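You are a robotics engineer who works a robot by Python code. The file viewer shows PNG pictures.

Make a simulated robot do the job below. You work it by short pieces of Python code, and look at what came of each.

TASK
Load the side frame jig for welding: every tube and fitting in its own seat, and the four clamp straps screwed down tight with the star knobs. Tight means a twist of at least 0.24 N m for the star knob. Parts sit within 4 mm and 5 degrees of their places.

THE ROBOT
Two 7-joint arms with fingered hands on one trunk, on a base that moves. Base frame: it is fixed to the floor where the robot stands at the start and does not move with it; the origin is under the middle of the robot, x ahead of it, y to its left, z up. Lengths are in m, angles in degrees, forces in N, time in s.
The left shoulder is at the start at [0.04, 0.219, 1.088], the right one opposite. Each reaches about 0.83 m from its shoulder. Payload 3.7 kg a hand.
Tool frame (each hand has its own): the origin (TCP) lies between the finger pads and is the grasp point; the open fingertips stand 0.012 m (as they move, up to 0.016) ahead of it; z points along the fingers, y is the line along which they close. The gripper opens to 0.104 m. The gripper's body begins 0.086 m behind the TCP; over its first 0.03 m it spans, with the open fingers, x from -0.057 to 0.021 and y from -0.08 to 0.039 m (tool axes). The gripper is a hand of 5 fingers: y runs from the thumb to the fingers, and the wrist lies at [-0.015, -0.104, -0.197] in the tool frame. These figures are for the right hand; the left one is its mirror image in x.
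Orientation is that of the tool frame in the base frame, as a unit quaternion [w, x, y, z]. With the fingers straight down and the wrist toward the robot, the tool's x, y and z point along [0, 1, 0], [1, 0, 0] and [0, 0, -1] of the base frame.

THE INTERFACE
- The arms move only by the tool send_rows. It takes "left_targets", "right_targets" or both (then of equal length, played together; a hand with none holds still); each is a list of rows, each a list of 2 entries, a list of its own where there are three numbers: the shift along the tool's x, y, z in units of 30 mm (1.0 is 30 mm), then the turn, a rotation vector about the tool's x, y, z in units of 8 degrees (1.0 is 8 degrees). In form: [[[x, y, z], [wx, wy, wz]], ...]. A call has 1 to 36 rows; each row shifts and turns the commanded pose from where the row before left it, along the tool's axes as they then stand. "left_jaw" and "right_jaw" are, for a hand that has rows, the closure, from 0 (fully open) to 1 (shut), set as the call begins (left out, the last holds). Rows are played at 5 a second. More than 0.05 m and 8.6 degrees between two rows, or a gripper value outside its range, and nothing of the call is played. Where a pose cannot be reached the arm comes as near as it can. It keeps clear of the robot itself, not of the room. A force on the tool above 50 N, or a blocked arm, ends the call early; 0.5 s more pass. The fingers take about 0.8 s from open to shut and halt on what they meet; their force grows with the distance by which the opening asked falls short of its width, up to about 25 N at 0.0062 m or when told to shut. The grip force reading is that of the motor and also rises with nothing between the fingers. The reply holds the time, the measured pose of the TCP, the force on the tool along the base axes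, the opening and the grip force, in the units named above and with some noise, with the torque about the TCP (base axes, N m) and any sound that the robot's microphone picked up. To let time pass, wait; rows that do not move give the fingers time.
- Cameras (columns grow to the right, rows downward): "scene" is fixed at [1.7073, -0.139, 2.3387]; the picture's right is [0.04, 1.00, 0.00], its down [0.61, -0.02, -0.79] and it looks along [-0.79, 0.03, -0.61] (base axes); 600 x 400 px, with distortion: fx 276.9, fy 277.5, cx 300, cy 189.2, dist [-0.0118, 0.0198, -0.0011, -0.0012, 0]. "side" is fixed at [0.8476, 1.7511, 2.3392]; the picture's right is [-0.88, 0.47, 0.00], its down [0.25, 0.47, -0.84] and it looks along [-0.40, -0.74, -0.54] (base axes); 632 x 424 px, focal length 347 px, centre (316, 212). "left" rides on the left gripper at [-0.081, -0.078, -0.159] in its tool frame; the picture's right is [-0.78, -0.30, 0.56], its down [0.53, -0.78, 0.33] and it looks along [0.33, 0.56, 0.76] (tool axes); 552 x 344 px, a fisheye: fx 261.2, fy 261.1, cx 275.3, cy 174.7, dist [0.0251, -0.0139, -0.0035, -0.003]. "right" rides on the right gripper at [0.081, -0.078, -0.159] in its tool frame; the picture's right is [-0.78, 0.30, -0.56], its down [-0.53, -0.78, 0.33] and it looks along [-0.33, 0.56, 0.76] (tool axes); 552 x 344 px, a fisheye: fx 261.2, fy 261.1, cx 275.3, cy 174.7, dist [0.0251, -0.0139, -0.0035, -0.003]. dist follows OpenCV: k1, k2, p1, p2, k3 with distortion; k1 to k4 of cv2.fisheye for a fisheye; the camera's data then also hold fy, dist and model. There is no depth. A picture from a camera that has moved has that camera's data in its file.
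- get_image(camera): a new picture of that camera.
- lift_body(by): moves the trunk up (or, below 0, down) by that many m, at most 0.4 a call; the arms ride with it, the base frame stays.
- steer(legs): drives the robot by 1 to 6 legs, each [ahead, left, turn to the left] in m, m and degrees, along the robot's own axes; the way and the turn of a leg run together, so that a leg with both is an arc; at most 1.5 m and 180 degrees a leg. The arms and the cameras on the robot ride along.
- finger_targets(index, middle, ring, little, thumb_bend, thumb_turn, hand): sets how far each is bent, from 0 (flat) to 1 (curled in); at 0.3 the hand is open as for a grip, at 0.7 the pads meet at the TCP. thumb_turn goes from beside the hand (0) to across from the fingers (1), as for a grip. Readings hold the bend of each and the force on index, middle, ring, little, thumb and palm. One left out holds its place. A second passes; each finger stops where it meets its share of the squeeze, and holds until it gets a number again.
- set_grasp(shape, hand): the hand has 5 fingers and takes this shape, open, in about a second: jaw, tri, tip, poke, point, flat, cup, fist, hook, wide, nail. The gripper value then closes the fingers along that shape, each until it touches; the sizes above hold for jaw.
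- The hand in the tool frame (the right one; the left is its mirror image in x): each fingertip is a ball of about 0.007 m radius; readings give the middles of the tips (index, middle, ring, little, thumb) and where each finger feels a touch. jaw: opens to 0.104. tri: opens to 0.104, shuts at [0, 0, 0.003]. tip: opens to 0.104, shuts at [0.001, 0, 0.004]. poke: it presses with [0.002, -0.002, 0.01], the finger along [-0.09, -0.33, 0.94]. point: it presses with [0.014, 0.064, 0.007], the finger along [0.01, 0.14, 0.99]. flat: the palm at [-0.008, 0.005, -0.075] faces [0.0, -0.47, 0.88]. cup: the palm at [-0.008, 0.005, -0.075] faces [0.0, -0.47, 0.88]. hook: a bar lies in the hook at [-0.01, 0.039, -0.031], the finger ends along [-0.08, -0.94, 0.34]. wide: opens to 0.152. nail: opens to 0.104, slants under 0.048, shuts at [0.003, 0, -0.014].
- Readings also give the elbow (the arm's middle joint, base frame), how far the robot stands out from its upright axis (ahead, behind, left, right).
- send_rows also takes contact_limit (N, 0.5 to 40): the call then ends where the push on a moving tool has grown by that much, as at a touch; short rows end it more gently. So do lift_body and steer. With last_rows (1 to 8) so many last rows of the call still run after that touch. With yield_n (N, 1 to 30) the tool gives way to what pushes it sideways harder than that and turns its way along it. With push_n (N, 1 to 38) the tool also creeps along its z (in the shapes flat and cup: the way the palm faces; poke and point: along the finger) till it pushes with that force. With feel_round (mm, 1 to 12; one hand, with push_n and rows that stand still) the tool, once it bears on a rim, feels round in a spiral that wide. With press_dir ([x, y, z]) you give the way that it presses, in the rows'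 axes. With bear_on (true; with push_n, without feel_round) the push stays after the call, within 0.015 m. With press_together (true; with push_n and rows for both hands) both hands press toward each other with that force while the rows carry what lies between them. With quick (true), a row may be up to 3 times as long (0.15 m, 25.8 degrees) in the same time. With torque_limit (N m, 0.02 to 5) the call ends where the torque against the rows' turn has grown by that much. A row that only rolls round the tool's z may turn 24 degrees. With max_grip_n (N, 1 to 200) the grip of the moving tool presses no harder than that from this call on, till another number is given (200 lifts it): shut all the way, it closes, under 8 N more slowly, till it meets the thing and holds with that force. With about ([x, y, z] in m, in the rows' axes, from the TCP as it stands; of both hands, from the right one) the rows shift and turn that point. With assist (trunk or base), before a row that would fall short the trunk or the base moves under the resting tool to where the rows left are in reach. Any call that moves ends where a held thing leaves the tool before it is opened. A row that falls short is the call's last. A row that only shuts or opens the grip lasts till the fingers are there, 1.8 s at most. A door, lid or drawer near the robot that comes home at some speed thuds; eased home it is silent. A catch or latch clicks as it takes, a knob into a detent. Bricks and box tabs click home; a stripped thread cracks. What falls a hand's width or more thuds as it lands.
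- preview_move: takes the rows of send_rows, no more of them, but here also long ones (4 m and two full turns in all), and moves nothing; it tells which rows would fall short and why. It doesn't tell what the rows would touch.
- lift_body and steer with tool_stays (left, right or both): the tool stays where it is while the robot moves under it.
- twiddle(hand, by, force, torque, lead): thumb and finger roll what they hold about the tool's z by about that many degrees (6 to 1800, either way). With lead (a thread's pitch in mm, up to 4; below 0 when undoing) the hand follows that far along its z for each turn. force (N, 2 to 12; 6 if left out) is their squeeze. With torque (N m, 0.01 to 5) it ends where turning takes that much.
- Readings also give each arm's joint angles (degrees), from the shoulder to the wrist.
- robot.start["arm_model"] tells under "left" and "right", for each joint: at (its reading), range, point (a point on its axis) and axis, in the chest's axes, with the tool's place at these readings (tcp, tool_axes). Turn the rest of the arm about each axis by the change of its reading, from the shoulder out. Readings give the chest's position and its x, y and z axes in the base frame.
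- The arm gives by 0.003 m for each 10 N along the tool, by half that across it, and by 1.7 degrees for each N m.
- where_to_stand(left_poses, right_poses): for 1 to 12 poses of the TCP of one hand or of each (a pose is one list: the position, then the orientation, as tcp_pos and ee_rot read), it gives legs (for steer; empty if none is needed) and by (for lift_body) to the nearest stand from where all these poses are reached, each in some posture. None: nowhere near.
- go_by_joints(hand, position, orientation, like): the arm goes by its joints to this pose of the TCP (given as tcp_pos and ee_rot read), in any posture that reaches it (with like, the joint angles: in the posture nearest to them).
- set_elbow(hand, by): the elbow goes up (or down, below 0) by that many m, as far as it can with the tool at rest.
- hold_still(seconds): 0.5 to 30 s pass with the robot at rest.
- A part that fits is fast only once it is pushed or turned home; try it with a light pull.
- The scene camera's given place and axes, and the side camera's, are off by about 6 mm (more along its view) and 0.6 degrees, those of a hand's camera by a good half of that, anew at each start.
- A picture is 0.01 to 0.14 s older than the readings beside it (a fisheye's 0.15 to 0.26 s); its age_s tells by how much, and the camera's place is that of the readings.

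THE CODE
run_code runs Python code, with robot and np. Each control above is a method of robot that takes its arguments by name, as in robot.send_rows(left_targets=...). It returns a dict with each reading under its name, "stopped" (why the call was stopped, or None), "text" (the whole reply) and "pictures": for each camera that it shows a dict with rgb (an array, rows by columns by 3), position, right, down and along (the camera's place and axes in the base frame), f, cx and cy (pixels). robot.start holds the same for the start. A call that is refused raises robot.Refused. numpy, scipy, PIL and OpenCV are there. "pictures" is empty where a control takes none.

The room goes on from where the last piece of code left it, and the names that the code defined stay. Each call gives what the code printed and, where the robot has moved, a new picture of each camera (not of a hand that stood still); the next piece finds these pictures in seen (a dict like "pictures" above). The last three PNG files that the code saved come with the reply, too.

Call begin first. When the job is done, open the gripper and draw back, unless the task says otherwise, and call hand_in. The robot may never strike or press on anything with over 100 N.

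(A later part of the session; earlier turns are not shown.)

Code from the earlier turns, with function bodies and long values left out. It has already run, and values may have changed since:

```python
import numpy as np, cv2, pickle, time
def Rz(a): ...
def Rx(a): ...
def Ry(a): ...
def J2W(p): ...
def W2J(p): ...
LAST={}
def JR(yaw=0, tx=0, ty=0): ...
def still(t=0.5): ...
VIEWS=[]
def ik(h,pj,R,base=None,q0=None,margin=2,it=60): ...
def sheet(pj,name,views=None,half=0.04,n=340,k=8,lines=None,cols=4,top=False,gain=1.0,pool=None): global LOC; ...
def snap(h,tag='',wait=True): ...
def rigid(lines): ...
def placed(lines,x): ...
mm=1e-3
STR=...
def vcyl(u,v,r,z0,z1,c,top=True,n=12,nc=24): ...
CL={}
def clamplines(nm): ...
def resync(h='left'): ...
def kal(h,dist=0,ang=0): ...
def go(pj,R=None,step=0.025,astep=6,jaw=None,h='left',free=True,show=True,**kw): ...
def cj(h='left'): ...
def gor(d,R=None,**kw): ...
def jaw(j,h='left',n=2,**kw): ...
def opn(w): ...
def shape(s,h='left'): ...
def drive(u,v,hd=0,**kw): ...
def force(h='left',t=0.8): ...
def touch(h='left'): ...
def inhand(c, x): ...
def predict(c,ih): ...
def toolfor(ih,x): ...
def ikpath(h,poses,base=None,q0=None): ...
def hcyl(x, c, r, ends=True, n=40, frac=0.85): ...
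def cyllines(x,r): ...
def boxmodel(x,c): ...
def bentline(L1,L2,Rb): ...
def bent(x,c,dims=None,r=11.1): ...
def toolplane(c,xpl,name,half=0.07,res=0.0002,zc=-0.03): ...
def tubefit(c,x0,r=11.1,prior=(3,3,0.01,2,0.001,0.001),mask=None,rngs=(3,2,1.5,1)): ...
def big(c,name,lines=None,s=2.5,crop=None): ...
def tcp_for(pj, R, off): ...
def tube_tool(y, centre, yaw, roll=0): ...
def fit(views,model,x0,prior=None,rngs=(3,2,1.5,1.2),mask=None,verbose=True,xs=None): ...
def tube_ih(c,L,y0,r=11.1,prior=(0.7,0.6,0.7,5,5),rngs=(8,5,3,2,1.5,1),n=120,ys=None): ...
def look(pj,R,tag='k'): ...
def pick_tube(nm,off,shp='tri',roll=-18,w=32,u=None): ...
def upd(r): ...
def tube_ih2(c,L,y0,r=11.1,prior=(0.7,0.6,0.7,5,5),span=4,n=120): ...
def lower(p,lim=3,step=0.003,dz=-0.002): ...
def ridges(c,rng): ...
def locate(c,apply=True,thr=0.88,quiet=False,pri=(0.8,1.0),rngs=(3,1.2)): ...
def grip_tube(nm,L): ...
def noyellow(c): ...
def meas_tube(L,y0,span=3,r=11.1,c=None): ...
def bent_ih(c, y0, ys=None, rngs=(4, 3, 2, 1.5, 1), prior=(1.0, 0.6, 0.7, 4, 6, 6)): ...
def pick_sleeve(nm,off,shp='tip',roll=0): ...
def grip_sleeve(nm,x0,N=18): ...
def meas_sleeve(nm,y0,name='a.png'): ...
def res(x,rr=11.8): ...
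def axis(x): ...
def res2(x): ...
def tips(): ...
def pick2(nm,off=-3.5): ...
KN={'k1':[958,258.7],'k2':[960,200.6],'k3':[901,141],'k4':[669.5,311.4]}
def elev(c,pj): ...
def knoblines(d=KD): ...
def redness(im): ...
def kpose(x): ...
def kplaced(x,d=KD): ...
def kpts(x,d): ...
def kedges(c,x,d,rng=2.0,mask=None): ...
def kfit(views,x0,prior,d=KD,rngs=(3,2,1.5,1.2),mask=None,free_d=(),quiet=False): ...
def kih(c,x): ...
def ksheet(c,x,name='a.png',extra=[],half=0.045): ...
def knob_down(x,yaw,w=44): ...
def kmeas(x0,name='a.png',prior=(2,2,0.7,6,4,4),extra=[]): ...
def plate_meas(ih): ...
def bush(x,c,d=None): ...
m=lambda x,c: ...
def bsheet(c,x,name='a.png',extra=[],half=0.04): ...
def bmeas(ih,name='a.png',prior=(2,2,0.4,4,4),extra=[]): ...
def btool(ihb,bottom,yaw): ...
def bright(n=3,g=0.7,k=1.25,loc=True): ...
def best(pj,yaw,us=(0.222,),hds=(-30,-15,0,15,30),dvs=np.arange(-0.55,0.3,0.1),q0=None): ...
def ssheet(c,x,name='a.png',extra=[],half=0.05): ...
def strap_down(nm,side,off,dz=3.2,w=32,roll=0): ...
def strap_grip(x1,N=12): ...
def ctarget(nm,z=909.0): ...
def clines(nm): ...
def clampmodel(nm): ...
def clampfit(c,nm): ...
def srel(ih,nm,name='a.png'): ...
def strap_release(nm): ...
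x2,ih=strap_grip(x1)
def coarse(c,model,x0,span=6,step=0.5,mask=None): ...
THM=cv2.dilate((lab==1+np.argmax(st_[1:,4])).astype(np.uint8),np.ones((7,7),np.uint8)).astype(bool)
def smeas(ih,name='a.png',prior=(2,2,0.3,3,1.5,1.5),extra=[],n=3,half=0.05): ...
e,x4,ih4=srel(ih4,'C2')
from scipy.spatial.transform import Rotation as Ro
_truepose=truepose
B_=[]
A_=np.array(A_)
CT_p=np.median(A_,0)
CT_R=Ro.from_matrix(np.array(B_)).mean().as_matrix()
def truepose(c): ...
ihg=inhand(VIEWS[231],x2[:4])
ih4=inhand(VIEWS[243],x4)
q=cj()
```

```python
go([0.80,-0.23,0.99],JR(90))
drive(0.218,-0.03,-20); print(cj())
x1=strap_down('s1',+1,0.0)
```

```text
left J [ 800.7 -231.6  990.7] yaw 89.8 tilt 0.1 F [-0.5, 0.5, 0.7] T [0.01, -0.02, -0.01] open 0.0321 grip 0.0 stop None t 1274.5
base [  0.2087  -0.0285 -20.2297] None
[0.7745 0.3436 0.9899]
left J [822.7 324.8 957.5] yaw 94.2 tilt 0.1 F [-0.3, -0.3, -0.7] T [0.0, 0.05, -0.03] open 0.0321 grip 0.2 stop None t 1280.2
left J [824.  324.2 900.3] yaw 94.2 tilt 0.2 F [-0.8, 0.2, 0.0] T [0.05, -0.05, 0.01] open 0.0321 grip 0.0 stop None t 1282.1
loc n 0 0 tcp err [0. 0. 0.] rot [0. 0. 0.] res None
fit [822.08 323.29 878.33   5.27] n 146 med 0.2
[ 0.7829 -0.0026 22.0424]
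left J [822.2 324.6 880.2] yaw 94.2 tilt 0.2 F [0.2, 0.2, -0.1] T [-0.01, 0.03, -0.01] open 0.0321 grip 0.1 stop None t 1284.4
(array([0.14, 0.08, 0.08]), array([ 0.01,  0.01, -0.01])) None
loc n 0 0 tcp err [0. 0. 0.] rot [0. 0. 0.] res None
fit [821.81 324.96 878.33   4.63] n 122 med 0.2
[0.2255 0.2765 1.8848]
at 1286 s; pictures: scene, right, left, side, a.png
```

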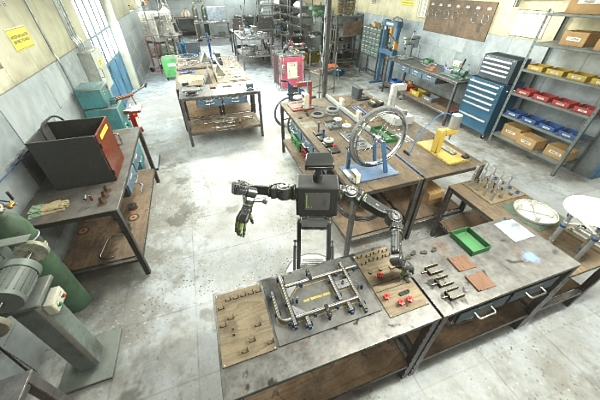

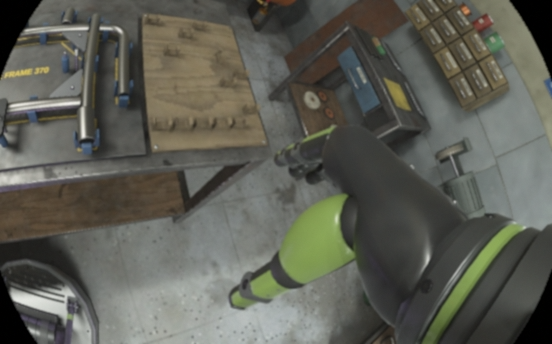

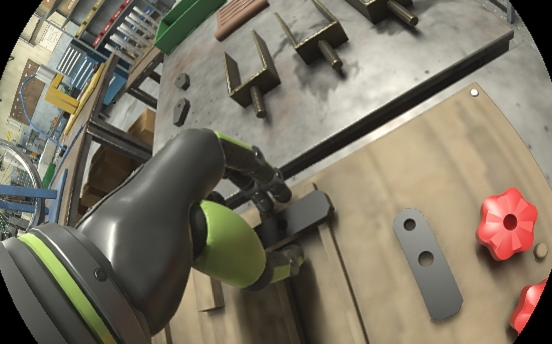

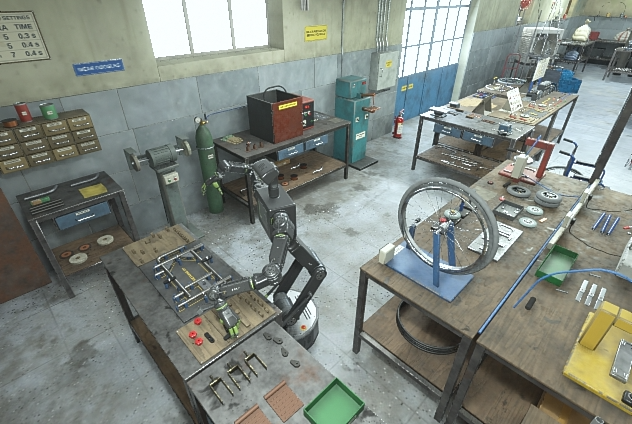

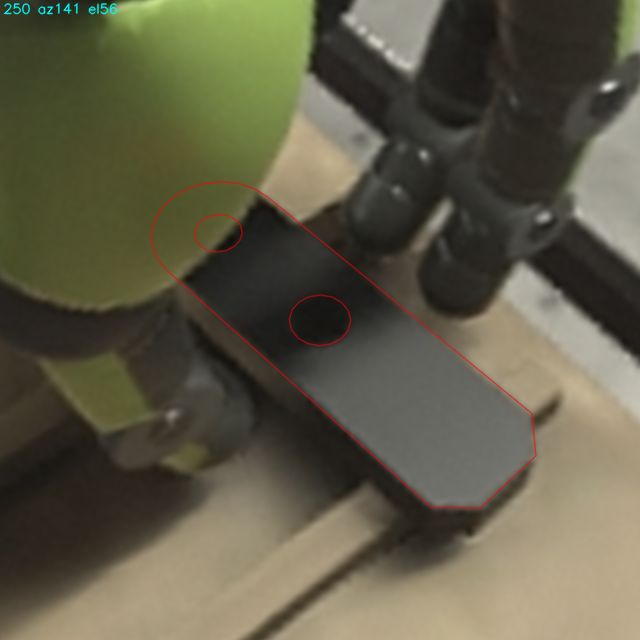

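```python
gor([0.001,0,-0.0018],step=0.0012,contact_limit=2); print(touch())
x2,ih=strap_grip(x1)
t=touch()
if all(t[i] is not None for i in (0,1,4)):
    gor([0,0,0.03],step=0.004); print(force(),touch())
    x3,ih=smeas(ih)
```

```text
left J [823.5 324.5 879.1] yaw 94.2 tilt 0.1 F [0.1, 1.1, 0.4] T [0.0, -0.01, -0.01] open 0.0321 grip 0.1 stop None t 1286.6
None
open 0.0248 grip 0.2 ff [0.0, 0.1, 0.0, 0.0, 0.0, 0.0] F [-0.3, -1.1, 0.2] tips [[-8.6, 19.3, 4.2], [10.0, 20.3, 4.1], [25.3, -7.7, -55.4], [36.4, -7.6, -60.8], [0.1, -21.1, 2.1]]
open 0.0175 grip 12.2 ff [5.6, 4.9, 0.1, 0.0, 10.4, 0.1] F [-0.2, 0.3, -0.1] tips [[-8.4, 16.6, 4.2], [8.3, 15.3, 3.1], [25.2, -7.2, -63.4], [36.1, -7.4, -67.4], [0.1, -16.1, 2.9]]
[[ -8.4  16.6   4.2]
 [  8.3  15.3   3.1]
 [  0.1 -16.1   2.9]] [[-0.0087, 0.0114, 0.0044], [0.0084, 0.0111, 0.003], None, None, [-0.0002, -0.0095, 0.0032]] (array([-0.1 ,  0.07,  0.05]), array([-0.  , -0.01, -0.01]))
loc n 0 0 tcp err [0. 0. 0.] rot [0. 0. 0.] res None
fit [823.   324.99 878.33   3.99] n 115 med 0.25
[ 1.2969  0.3116 -0.6423]
left J [822.6 324.3 907.3] yaw 94.2 tilt 0.2 F [-0.3, 0.2, -1.5] T [-0.03, -0.01, -0.02] open 0.0176 grip 12.0 stop None t 1294.1
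(array([-0.03, -0.17, -1.26]), array([0.  , 0.  , 0.03])) [[-0.0077, 0.0113, 0.0033], [0.0081, 0.0106, 0.0031], None, None, [-0.0008, -0.0112, 0.0026]]
loc n 0 0 tcp err [0. 0. 0.] rot [0. 0. 0.] res None
coarse [ 0.082  0.    -0.5  ]
fit [822.98 324.85 907.69   5.06  -1.59   0.67] n 119 med 0.18
in hand [ 1.3 -0.2 -0.6] [[-0.0073, 0.0115, 0.004], [0.0098, 0.0107, 0.0027], None, None, [-0.0002, -0.0108, 0.0029]]
at 1296 s; pictures: scene, left, side, a.png
```

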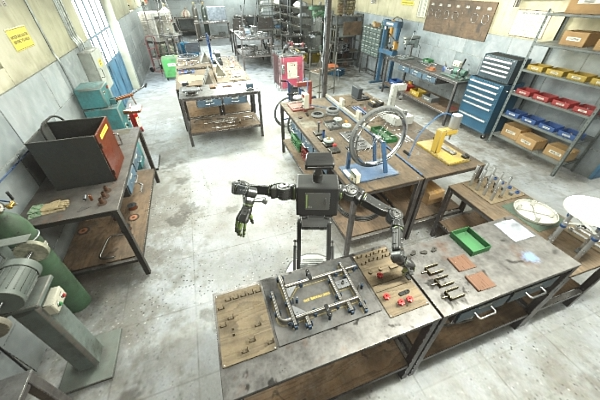

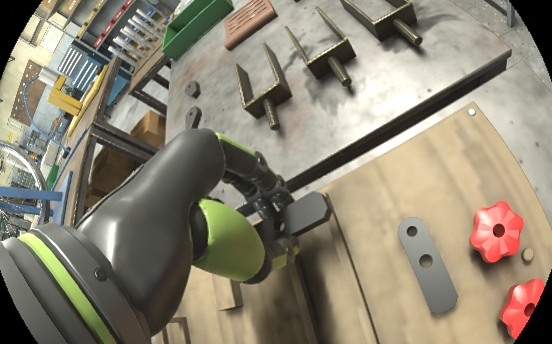

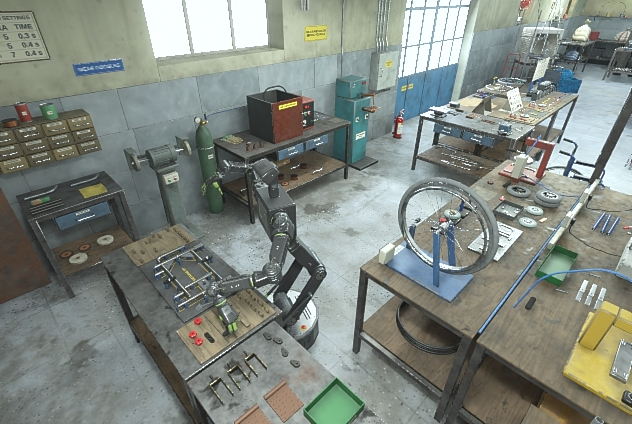

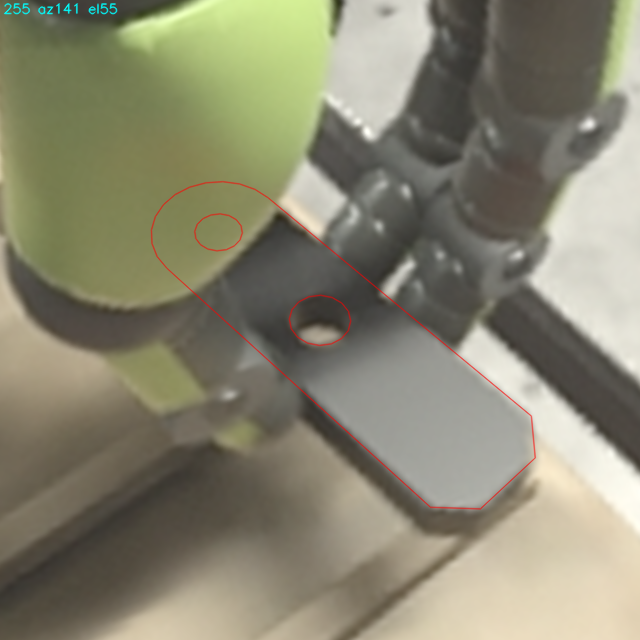

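```python
ih=inhand(VIEWS[-1],x3[:4])
gor([0,0,0.08],step=0.012)
go([0.76,0.22,0.99],JR(45)); go([0.74,0.0,0.99],JR(-20))
drive(0.218,-0.03,0); drive(0.222,-0.53,0); print(cj(),touch())
tg=ctarget('C4'); p,R=toolfor(ih,tg); print(tg,p)
go(p+[0,0,0.08],R); go(p+[0,0,0.026],R,step=0.008); print(LAST['left_joint angles'])
e,x4,ih4=srel(ih,'C4')
```

```text
left J [825.  325.  988.2] yaw 94.2 tilt 0.2 F [0.4, 1.1, -0.9] T [0.0, 0.01, -0.03] open 0.0176 grip 12.0 stop None t 1298.5
left J [758.2 219.9 988.8] yaw 45.0 tilt 0.3 F [-0.4, 0.0, -1.0] T [0.01, 0.0, 0.0] open 0.017 grip 11.5 stop None t 1301.2
left J [739.8   0.2 990.4] yaw -19.8 tilt 0.2 F [0.3, 0.3, -1.3] T [0.01, -0.04, 0.0] open 0.0182 grip 12.7 stop None t 1304.9
base [ 0.2148 -0.0292  0.1703] None
base [ 0.219  -0.5182  0.1703] None
[ 0.7117 -0.31    0.9899] [[-0.0096, 0.0103, 0.0036], [0.01, 0.0098, 0.0031], None, None, [0.0004, -0.0108, 0.0029]]
[ 753.3599 -380.7187  909.      -90.3365    0.        0.    ] [ 0.7535 -0.382   0.9084]
left J [ 753.5 -381.9  988.6] yaw -1.3 tilt 0.2 F [0.1, -0.1, -1.1] T [-0.03, 0.02, -0.03] open 0.0174 grip 12.0 stop None t 1313.1
left J [ 753.1 -382.1  933.1] yaw -1.2 tilt 0.3 F [0.0, 0.7, -0.5] T [-0.01, -0.04, -0.02] open 0.0172 grip 11.6 stop None t 1315.3
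[70.8, 40.3, -79.4, 105.5, 42.2, -75.2, 66.3]
loc n 14 0 tcp err [0.25 0.26 0.26] rot [ 0.01 -0.01 -0.01] res 0.03
coarse [0.072 0.    0.   ]
fit [ 754.92 -380.27  933.77  -90.99    0.5     2.59] n 106 med 0.23
in hand [ 1.5 -0.1 -0.5] [[-0.009, 0.0119, 0.0037], [0.0092, 0.0112, 0.0039], None, None, [0.0001, -0.011, 0.0034]]
fit [ 0.64 -0.4 ] n 58 med 0.31
strap - stud [0.92 0.85] yaw err -0.6 top z 933.8
at 1317 s; pictures: scene, right, left, side, a.png
```

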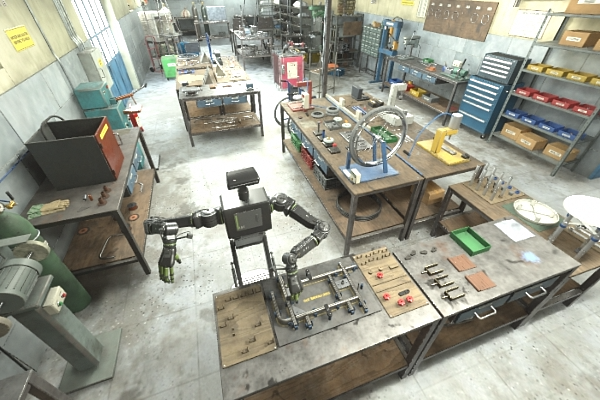

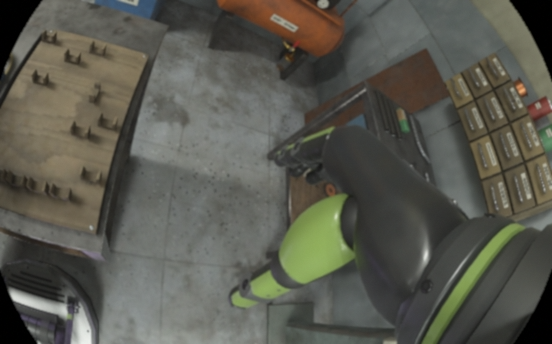

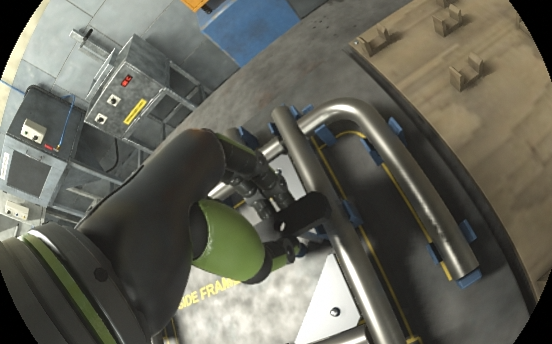

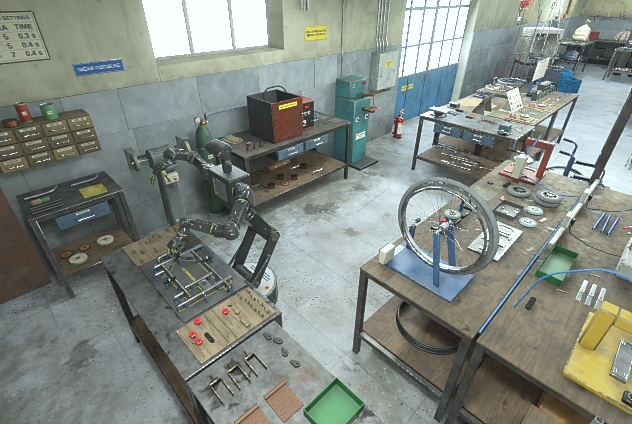

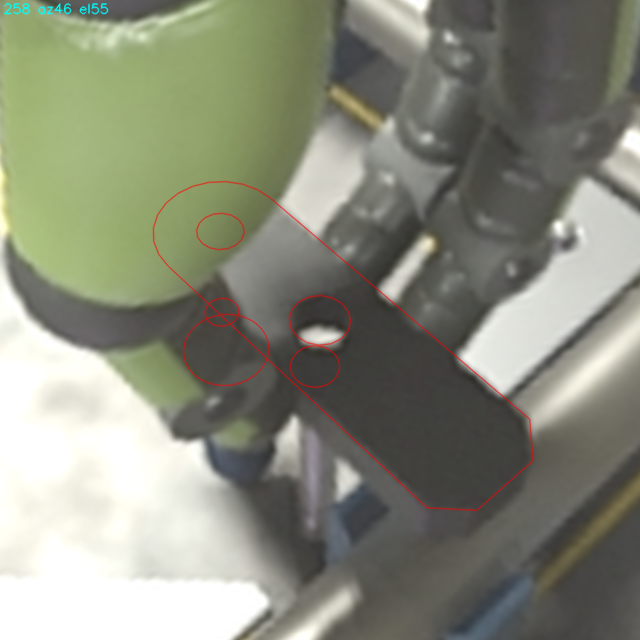

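```python
gor([-0.0012,-0.00065,0],step=0.002)
e,x4,ih4=srel(ih,'C4','b.png')
e2=(e+x4[:2]-CL['C4'][1][:2])/2; print(e2)
q=cj()+np.r_[-e2*0.7*mm,0]
if np.linalg.norm(e2)<1.2:
    go(q+[0,0,-0.0015],step=0.002); go(q+[0,0,-0.028],step=0.002,contact_limit=2.5,free=False); print(force(),touch())
    e,x5,ih5=srel(ih,'C4')
```

```text
left J [ 751.6 -382.9  935.3] yaw -1.2 tilt 0.3 F [0.3, -0.2, -1.0] T [-0.01, 0.01, 0.01] open 0.0174 grip 11.7 stop None t 1317.5
loc n 12 0 tcp err [ 0.29 -0.03  0.14] rot [ 0.   -0.01  0.  ] res 0.05
coarse [0.072 0.    0.   ]
fit [ 753.03 -381.56  934.58  -90.97    0.78    2.32] n 106 med 0.24
in hand [ 1.4 -0.2 -0.6] [[-0.0087, 0.0112, 0.0043], [0.009, 0.0099, 0.0021], None, None, [-0.0003, -0.0102, 0.0027]]
fit [ 0.22 -0.34] n 53 med 0.26
strap - stud [-0.55 -0.5 ] yaw err -0.6 top z 934.6
[-0.441 -0.67 ]
left J [ 752.8 -382.   931.7] yaw -1.2 tilt 0.3 F [0.1, -0.4, -1.3] T [-0.01, -0.01, -0.02] open 0.0179 grip 12.3 stop None t 1319.4
STOPPED: stopped in row 15 (left hand): the force on the tool changed by as much as was asked; the commanded pose now lies on the row's line, as far along as the tool got
left J [ 752.6 -381.8  910.6] yaw -1.2 tilt 0.3 F [-1.0, -0.6, 1.5] T [-0.01, 0.0, 0.0] open 0.0173 grip 11.5 stop stopped in row 15 (left hand): the force on the tool changed by as much as was asked; the commanded pose now lies on the row's line, as far along as the tool got t 1323.0
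(array([-0.95,  0.15,  1.53]), array([0.01, 0.03, 0.  ])) [[-0.0081, 0.0109, 0.0037], [0.0078, 0.0113, 0.0029], None, None, [-0.0002, -0.0106, 0.0028]]
loc n 14 0 tcp err [0.3  0.31 0.19] rot [ 0.01 -0.01 -0.01] res 0.06
coarse [0.071 0.    0.5  ]
fit [ 753.81 -380.93  910.45  -90.22    0.28    1.57] n 120 med 0.21
in hand [ 1.4 -0.2 -0.6] [[-0.0087, 0.0109, 0.0044], [0.008, 0.0111, 0.0026], None, None, [-0.0003, -0.0102, 0.0024]]
fit [-0.02 -0.75] n 45 med 0.52
strap - stud [0.47 0.54] yaw err 0.1 top z 910.4
at 1325 s; pictures: scene, left, side, b.png, a.png
```

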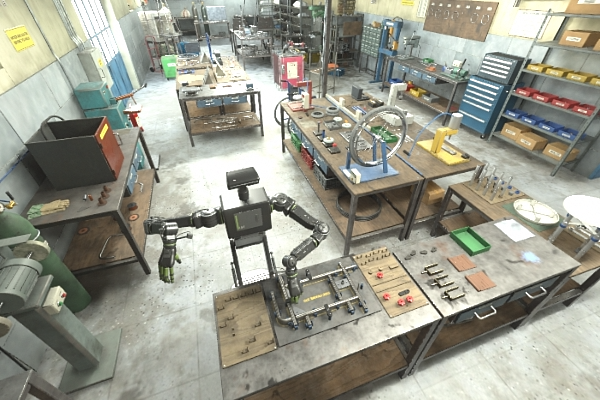

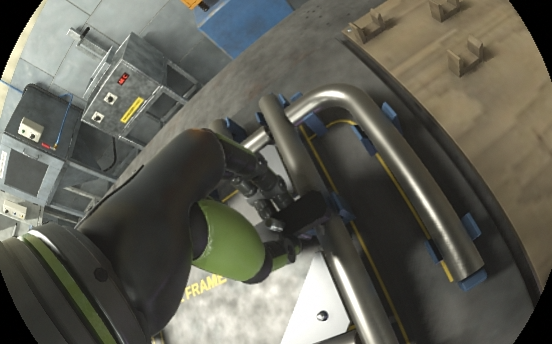

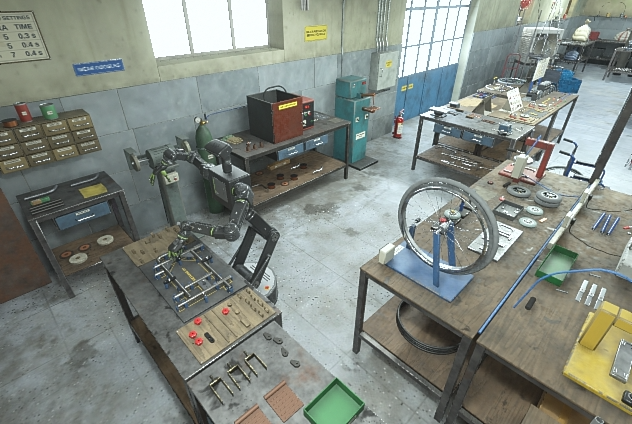

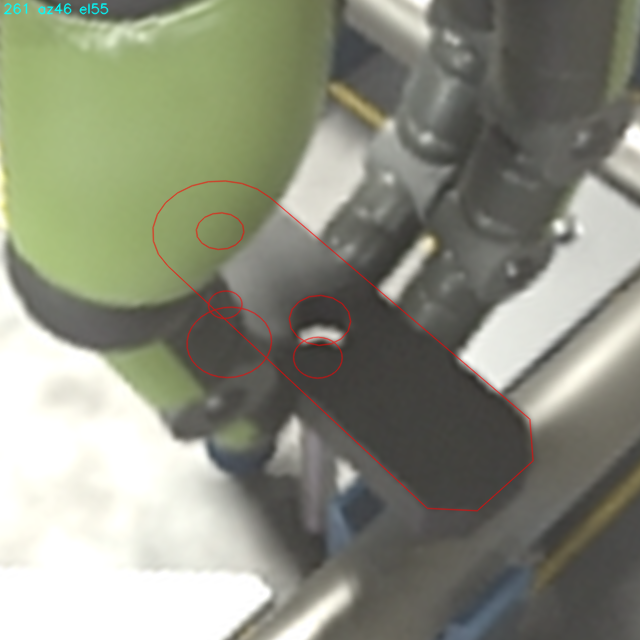

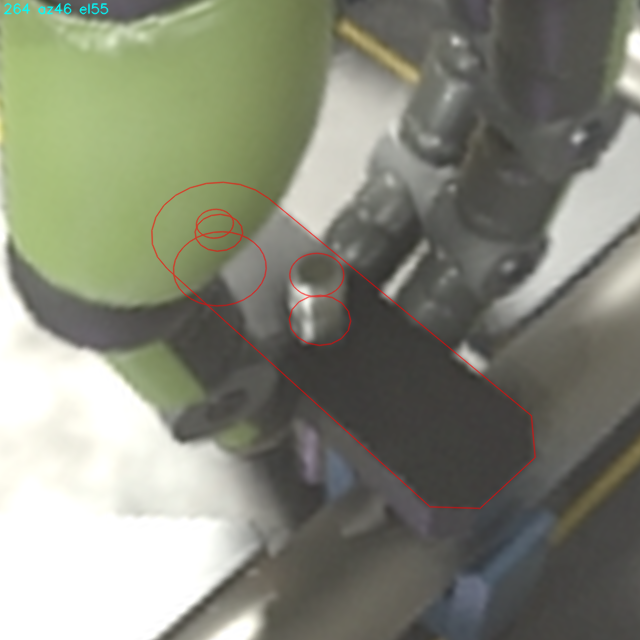

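```python
strap_release('C4'); c1=VIEWS[-1]
go([0.78,-0.40,0.975],JR(-70)); c2=snap('left','v'); locate(c2)
x=fit([c1,c2],rigid(STR),ctarget('C4'),prior=(2,2,3,3,3,3),mask=THM)
sheet(np.array(x[:3])*mm,'a.png',views=[c1,c2],half=0.05,n=560,lines=placed(STR,x),cols=2,gain=1.4)
for o in best([0.906,0.2645,0.872],2,hds=(0,-15),dvs=[-0.3,-0.2,-0.1,0]): print(o)
```

```text
open 0.0234 grip 0.0 ff [0.0, 0.0, 0.0, 0.1, 0.1, 0.0] F [0.2, -0.5, 0.2] tips [[-8.1, 19.5, 4.1], [8.8, 19.0, 3.2], [26.1, -7.0, -59.9], [36.5, -6.5, -66.4], [0.4, -20.2, 2.5]]
open 0.0324 grip 0.1 ff [0.0, 0.1, 0.0, 0.0, 0.0, 0.0] F [-0.6, 0.6, -0.4] tips [[-10.1, 23.0, 4.6], [9.4, 23.7, 3.6], [25.4, -7.0, -56.1], [36.1, -9.0, -62.6], [-0.2, -24.7, 2.8]]
(array([-0.06, -0.  , -0.01]), array([ 0.01, -0.01, -0.01])) None
left J [ 753.2 -382.4  939.8] yaw -1.2 tilt 0.3 F [0.1, 0.0, 1.0] T [0.01, -0.03, 0.0] open 0.0325 grip 0.1 stop None t 1330.1
left J [ 753.1 -381.8  969.2] yaw -1.2 tilt 0.3 F [0.8, 0.8, -0.2] T [-0.02, -0.01, -0.02] open 0.0325 grip 0.1 stop None t 1331.0
loc n 30 1 tcp err [0.1  0.62 0.65] rot [ 0.02 -0.   -0.  ] res 0.04
fit [ 754.3  -380.26  909.    -91.12    0.      0.  ] n 127 med 0.16
left J [ 779.1 -399.7  973.6] yaw -69.9 tilt 0.3 F [0.3, 0.1, -0.3] T [0.01, 0.0, 0.02] open 0.0325 grip 0.0 stop None t 1335.1
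loc n 56 0 tcp err [-0.03 -0.14  0.24] rot [ 0. -0. -0.] res 0.03
fit [ 753.49 -380.95  911.65  -91.2    -0.71    2.67] n 299 med 0.24
(0, -0.04, [71, 34, -80, 51, 62, -46, 27])
(0, 0.06, [72, 25, -82, 55, 52, -50, 42])
(0, 0.16, [73, 13, -84, 50, 48, -54, 50])
(0, 0.26, [74, -5, -85, 32, 47, -54, 52])
(-15, -0.04, [63, 60, -76, 72, 58, -46, 39])
(-15, 0.06, [66, 51, -78, 76, 48, -54, 53])
(-15, 0.16, [68, 39, -80, 73, 42, -60, 62])
(-15, 0.26, [70, 24, -82, 63, 40, -64, 66])
at 1336 s; pictures: scene, left, side, a.png
```

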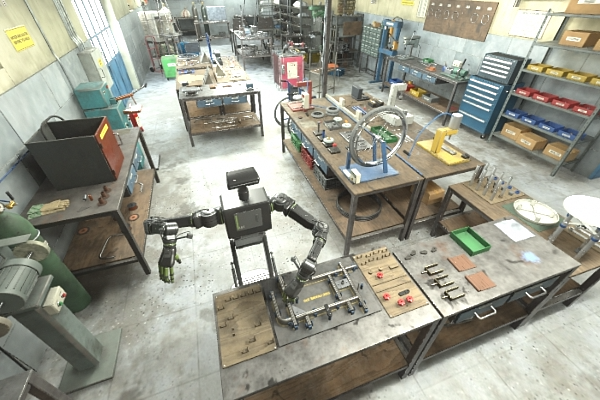

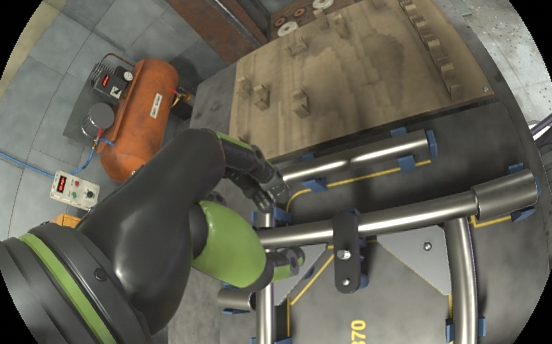

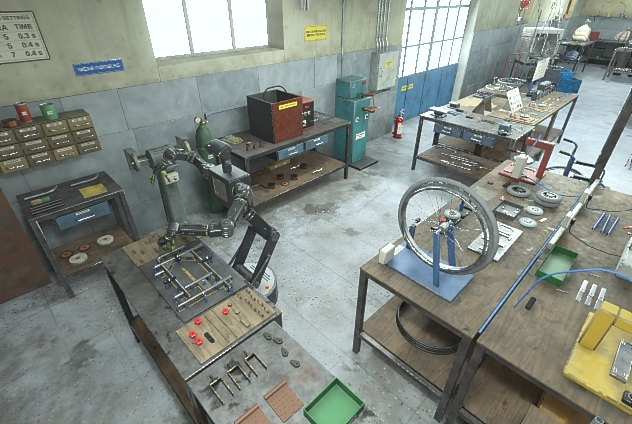

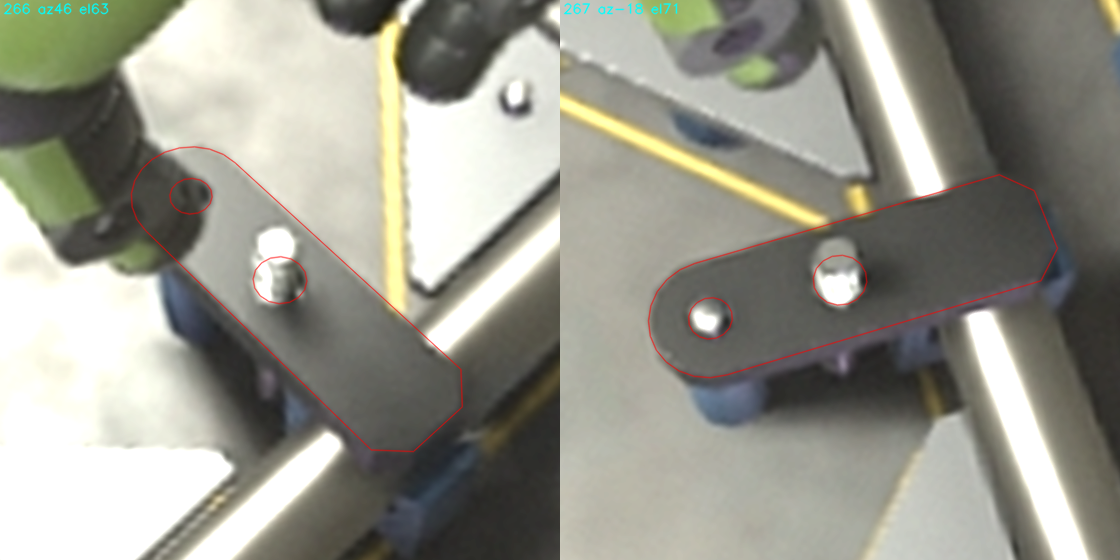

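```python
go([0.72,-0.36,0.99],JR(-10))
shape('tip')
drive(0.222,0.08,0); drive(0.225,0.08,-22); print(cj())
print(ik('left',np.array([0.958,0.258,0.884]),JR(19.6)), ik('left',np.array([0.958,0.258,0.96]),JR(19.6)))
go([0.88,0.24,0.98],JR(10))
x1=knob_down(KN['k1'],19.6)
```

```text
left J [ 720.  -362.4  989.8] yaw -10.1 tilt 0.3 F [0.9, 0.1, -0.5] T [0.02, -0.01, -0.01] open 0.0325 grip 0.1 stop None t 1338.5
base [ 0.2286  0.0844 -0.5297] None
base [  0.2224   0.0809 -21.7297] None
[0.7473 0.0409 0.9892]
(array([ 67.5,  49. , -75.9,  66.5,  43.3, -64.3,  68.7]), np.float64(0.0)) (array([ 74.5,  51.5, -74.1,  71.3,  46.9, -72.7,  64.9]), np.float64(0.0))
left J [881.6 240.  981.2] yaw 9.9 tilt 0.0 F [0.1, -0.3, -0.5] T [0.02, -0.02, 0.0] open 0.0956 grip 0.0 stop None t 1349.4
left J [957.2 257.  954.1] yaw 19.5 tilt 0.2 F [0.0, 0.6, 0.1] T [0.0, -0.03, -0.01] open 0.0415 grip 0.1 stop None t 1351.1
left J [957.8 259.5 914.5] yaw 19.7 tilt 0.3 F [-0.6, 0.2, -0.3] T [-0.03, 0.02, -0.03] open 0.044 grip 0.1 stop None t 1352.6
left J [956.3 258.7 882.7] yaw 19.7 tilt 0.3 F [-0.7, 0.3, -0.2] T [0.04, -0.02, -0.01] open 0.044 grip 0.3 stop None t 1354.9
(array([-0.04, -0.06,  0.22]), array([0.02, 0.  , 0.01])) None
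loc n 0 0 tcp err [0. 0. 0.] rot [0. 0. 0.] res None
kfit [957.02 258.3  888.29  50.24] n 17 med 0.09
[-0.8128 -0.1142 -4.3562]
at 1356 s; pictures: scene, right, left, side, a.png
```

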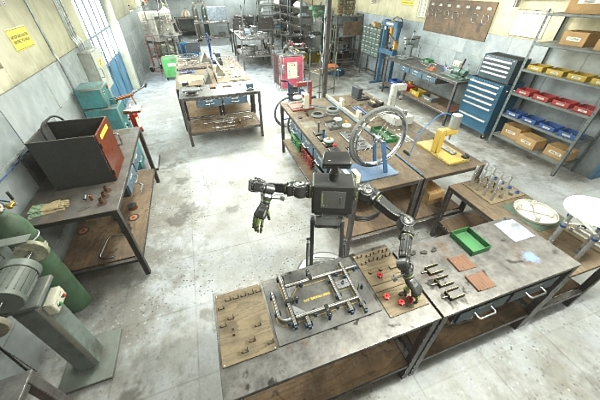

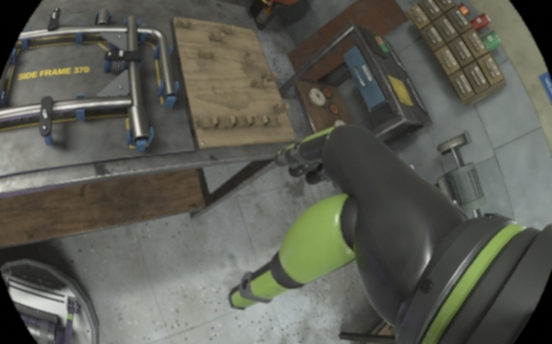

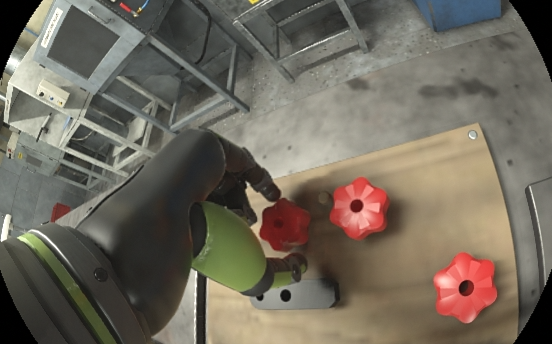

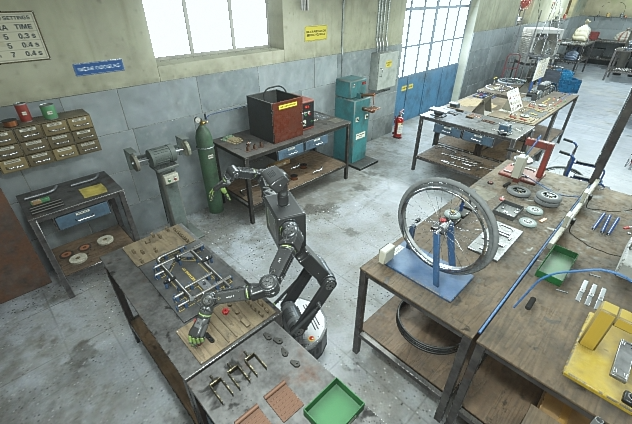

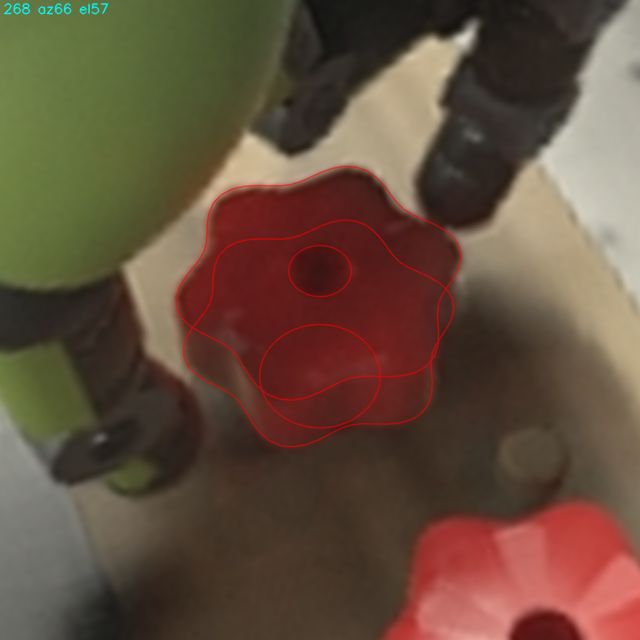

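```python
def k_ih(c,x):
    pt,Rt=truepose(c); Q=(Rx(x[4])@Ry(x[5]) if len(x)>4 else np.eye(3))@Rz(x[3])
    return Rt.T@(J2W(np.array(x[:3])*mm)-pt), Rt.T@np.array([J2W(q) for q in Q.T]).T
def k_pred(c,ih):
    pt,Rt=truepose(c); p_=W2J(pt+Rt@ih[0])*1e3; Q=np.array([W2J(q) for q in (Rt@ih[1]).T]).T
    a=Ro.from_matrix(Q).as_euler('XYZ',degrees=True); return np.array([*p_,a[2],a[0],a[1]])
def kmeas(ih,name='a.png',prior=(2,2,0.2,6,3,3),extra=[],n=2,half=0.045):
    c=bright(n,1,1); x=kfit([c],k_pred(c,ih),prior); ih2=k_ih(c,x); Q=Rx(x[4])@Ry(x[5]); hb=x[:3]+Q@[0,0,-27]
    print('top in hand',np.round(ih2[0]*1e3,1),'axis',np.round(np.degrees(-ih2[1][:2,2]),1),'hub bottom',np.round(hb,1),touch())
    c2=dict(c); c2['rgb']=np.clip(255*(c['rgb']/255)**0.7*1.1,0,255).astype(np.uint8); ksheet(c2,x,name,extra,half); return x,ih2,hb
def knob_grip(x1,N=8):
    jaw(opn(38)); jaw(1.0,max_grip_n=N,n=3); still(1.0); print(tips()[[0,4]],touch(),force())
    t=touch(); assert abs(t[0][0])<0.004 and abs(t[4][0])<0.004
    c=bright(2,1,1); x=kfit([c],x1[:4],(2,2,0.01,5)); ih=k_ih(c,x); print(ih[0]*1e3)
    gor([0,0,0.03],step=0.004); print(force(),touch())
    return kmeas(ih)
xk,ihk,hb=knob_grip(x1)
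```

```text
open 0.0382 grip 0.1 ff [0.0, 0.1, 0.0, 0.1, 0.1, 0.0] F [0.8, 0.5, 0.1] tips [[-0.1, 25.6, 3.0], [9.0, -4.0, -46.5], [24.8, -6.3, -54.6], [36.2, -8.2, -61.6], [0.0, -26.8, 3.4]]
open 0.031 grip 7.8 ff [6.7, 0.0, 0.0, 0.0, 6.7, 0.0] F [1.2, -0.6, -1.2] tips [[-0.1, 22.1, 3.8], [8.9, -4.1, -56.8], [24.0, -7.9, -63.5], [35.3, -7.8, -67.8], [-1.1, -21.0, 2.6]]
[[ -0.1  22.1   3.8]
 [  0.3 -21.2   2.5]] [[0.0007, 0.0183, 0.0041], None, None, None, [-0.0002, -0.0169, 0.0034]] (array([-0.08,  0.05,  0.12]), array([-0.04,  0.03, -0.03]))
loc n 0 0 tcp err [0. 0. 0.] rot [0. 0. 0.] res None
kfit [957.64 258.57 888.29  50.29] n 62 med 0.21
[-0.7628  0.5657 -4.452 ]
left J [958.  259.  914.5] yaw 19.7 tilt 0.3 F [0.1, -0.6, -0.6] T [-0.05, 0.0, 0.0] open 0.0296 grip 8.0 stop None t 1363.8
(array([-0.07, -0.13, -0.1 ]), array([ 0.  ,  0.01, -0.01])) [[-0.0004, 0.0182, 0.0038], None, None, None, [-0.0003, -0.0159, 0.003]]
loc n 0 0 tcp err [0. 0. 0.] rot [0. 0. 0.] res None
kfit [961.43 259.51 918.98  51.13  -1.49   3.28] n 68 med 0.2
top in hand [-0.6  1.3 -4.4] axis [-0.3 -3.8] hub bottom [959.9 258.8 892. ] [[-0.0004, 0.018, 0.0036], None, None, None, [-0.0002, -0.0158, 0.0031]]
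at 1366 s; pictures: scene, left, side, a.png
```

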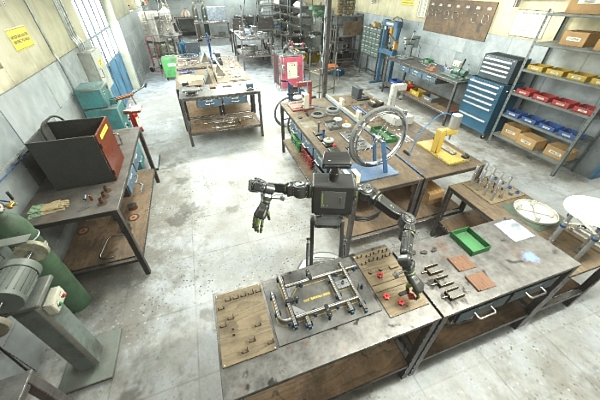

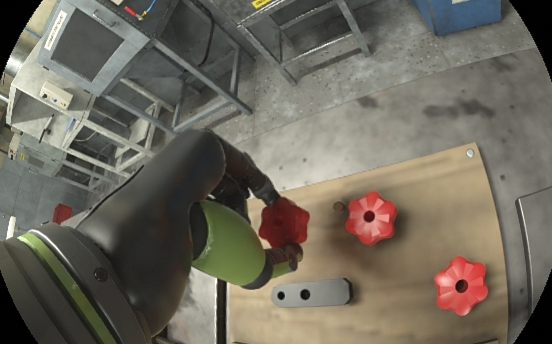

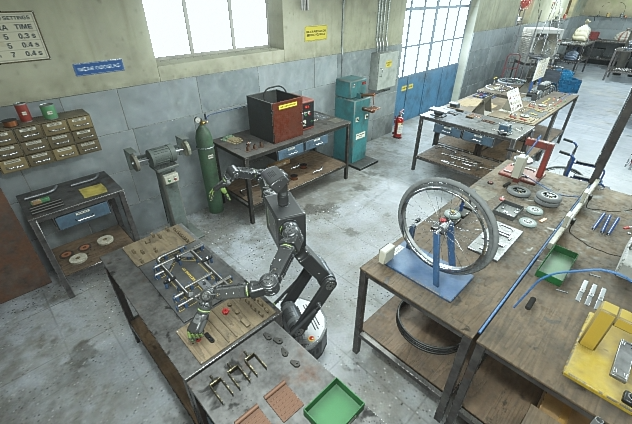

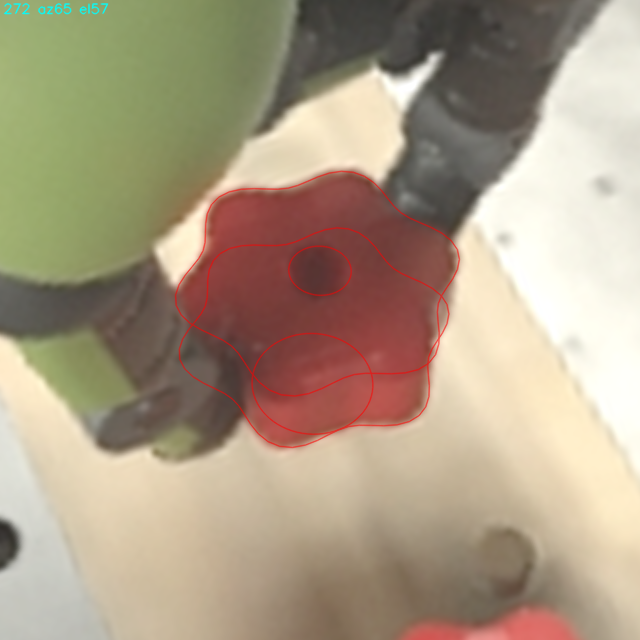

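```python
for i in (268,270,179,178):
    v=VIEWS[i]; x0=[*(KN['k1'] if i>200 else np.array([669,312.5,888.07,30]))[:4],0,0]
    x=kfit([v],x0,(2,2,0.2,6,3,3)); print(i,np.round(np.degrees(-k_ih(v,x)[1][:2,2]),1))
gor([0,0,0.075],step=0.012)
go([0.74,0.0,0.995],JR(-40))
drive(0.222,0.08,0); drive(0.222,-0.5,0); print(cj(),touch())
for yaw in [30,0,-30,-60,-90,-120]: print(yaw,ik('left',np.array([0.7534,-0.3807,0.94]),JR(yaw)))
```

```text
kfit [957.17 258.47 888.15  50.9   -2.12   1.68] n 69 med 0.14
268 [-1.3 -2.6]
kfit [957.96 258.93 888.15  50.36  -1.25   1.67] n 63 med 0.14
270 [-0.5 -2.3]
kfit [669.29 313.04 888.29  30.59   0.32   0.34] n 86 med 0.14
179 [-0.1 -0.2]
kfit [668.81 312.29 888.03  29.96  -0.15   1.44] n 97 med 0.18
178 [-1.2 -0.4]
left J [958.1 259.4 990. ] yaw 19.7 tilt 0.3 F [0.7, -0.5, -0.7] T [0.02, 0.04, -0.02] open 0.0296 grip 7.6 stop None t 1367.7
left J [740.    0.9 995.5] yaw -40.0 tilt 0.2 F [0.1, 0.1, -1.0] T [-0.01, -0.01, -0.01] open 0.0296 grip 8.1 stop None t 1372.1
base [0.2231 0.0837 0.1703] None
base [ 0.2181 -0.5063 -0.1297] None
[ 0.7292 -0.3886  0.9954] [[0.0001, 0.0181, 0.004], None, None, None, [0.0001, -0.0158, 0.0037]]
30 (array([ 71. ,  29. , -78.6, 100.2,  37.1, -99.2,  94.5]), np.float64(0.0))
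0 (array([ 70.9,  38.5, -78.7, 105.3,  41.5, -77.8,  67.9]), np.float64(0.0))
-30 (array([ 71.2,  44.1, -77.9, 101.5,  58.7, -58.6,  30.9]), np.float64(0.0))
-60 (array([ 72.9,  43.3, -77.9,  90.1,  88.3, -54.5, -17.8]), np.float64(0.0))
-90 (array([ 73.7,  35.8, -75.3,  73.3, 107.3, -70.1, -59.6]), np.float64(0.0))
-120 (array([ 76.7,  24.2, -75.9,  53.4, 112.3, -90.9, -92. ]), np.float64(0.0))
at 1379 s; pictures: scene, right, left, side
```

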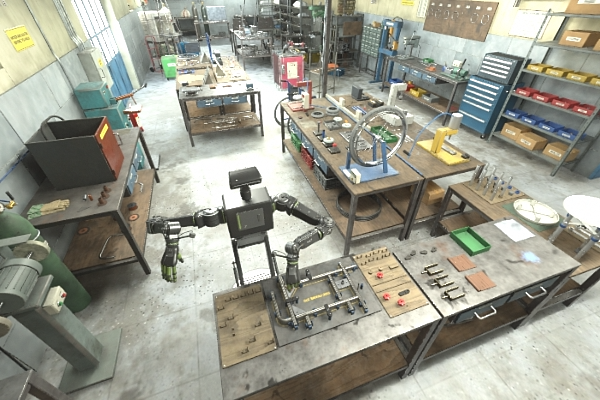

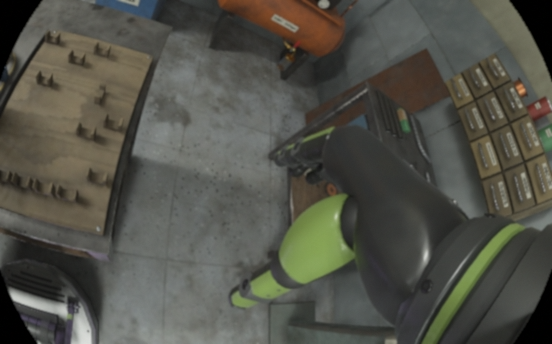

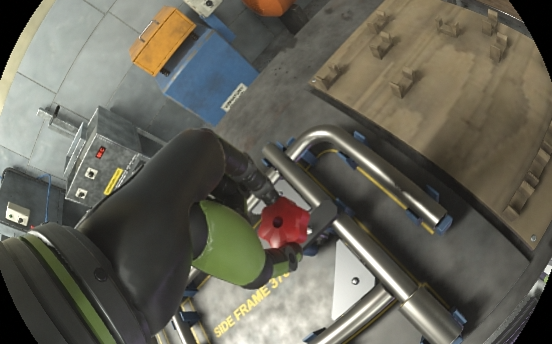

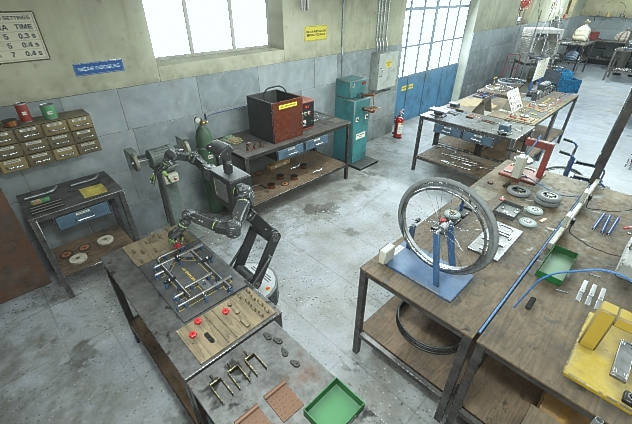

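```python
def ktool(ih,bottom,yaw,tiltgain=0.5):
    ax=-ih[1][:,2]  # down the knob, tool frame
    ax=np.r_[ax[:2]*tiltgain,1]; ax/=np.linalg.norm(ax); Q=Ro.from_rotvec(np.cross([0,0,1.],ax)).as_matrix(); R=JR(yaw)@Q.T
    mid=ih[0]+(-ih[1][:,2])*0.007
    return np.array(bottom)*mm-W2J(R@(mid+ax*0.020)),R
st=CL['C4'][1]
p,R=ktool(ihk,[st[0],st[1],922.5],-45,0.4); print(p)
go(p+[0,0,0.04],R); go(p+[0,0,0.005],R,step=0.006,contact_limit=3,free=False)
xk,ihk2,hb=kmeas(ihk,extra=clines('C4')+placed(STR,[753.6,-380.7,909.5,-91])); print(hb[:2]-st[:2]); dl=clampfit(VIEWS[-1],'C4')
```

```text
[ 0.7532 -0.3796  0.9451]
left J [ 754.8 -379.4  985.4] yaw -45.0 tilt 1.5 F [0.2, -0.1, -0.1] T [0.01, 0.01, 0.02] open 0.0292 grip 8.3 stop None t 1380.6
left J [ 753.3 -381.1  951. ] yaw -44.9 tilt 1.5 F [-0.3, -0.5, -0.2] T [-0.04, 0.02, 0.02] open 0.0292 grip 8.4 stop None t 1382.6
loc n 31 0 tcp err [0.22 0.41 0.21] rot [ 0.01 -0.01 -0.01] res 0.05
kfit [ 752.25 -381.31  954.8   -14.28    1.05   -0.14] n 86 med 0.1
top in hand [-0.6  0.9 -4.5] axis [ 0.7 -2. ] hub bottom [ 752.3 -380.8  927.8] [[-0.0004, 0.018, 0.0044], None, None, None, [-0.0008, -0.0159, 0.0031]]
[-1.0398 -0.0975]
fit [-1.09 -0.04] n 53 med 0.19
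at 1384 s; pictures: scene, left, side, a.png
```

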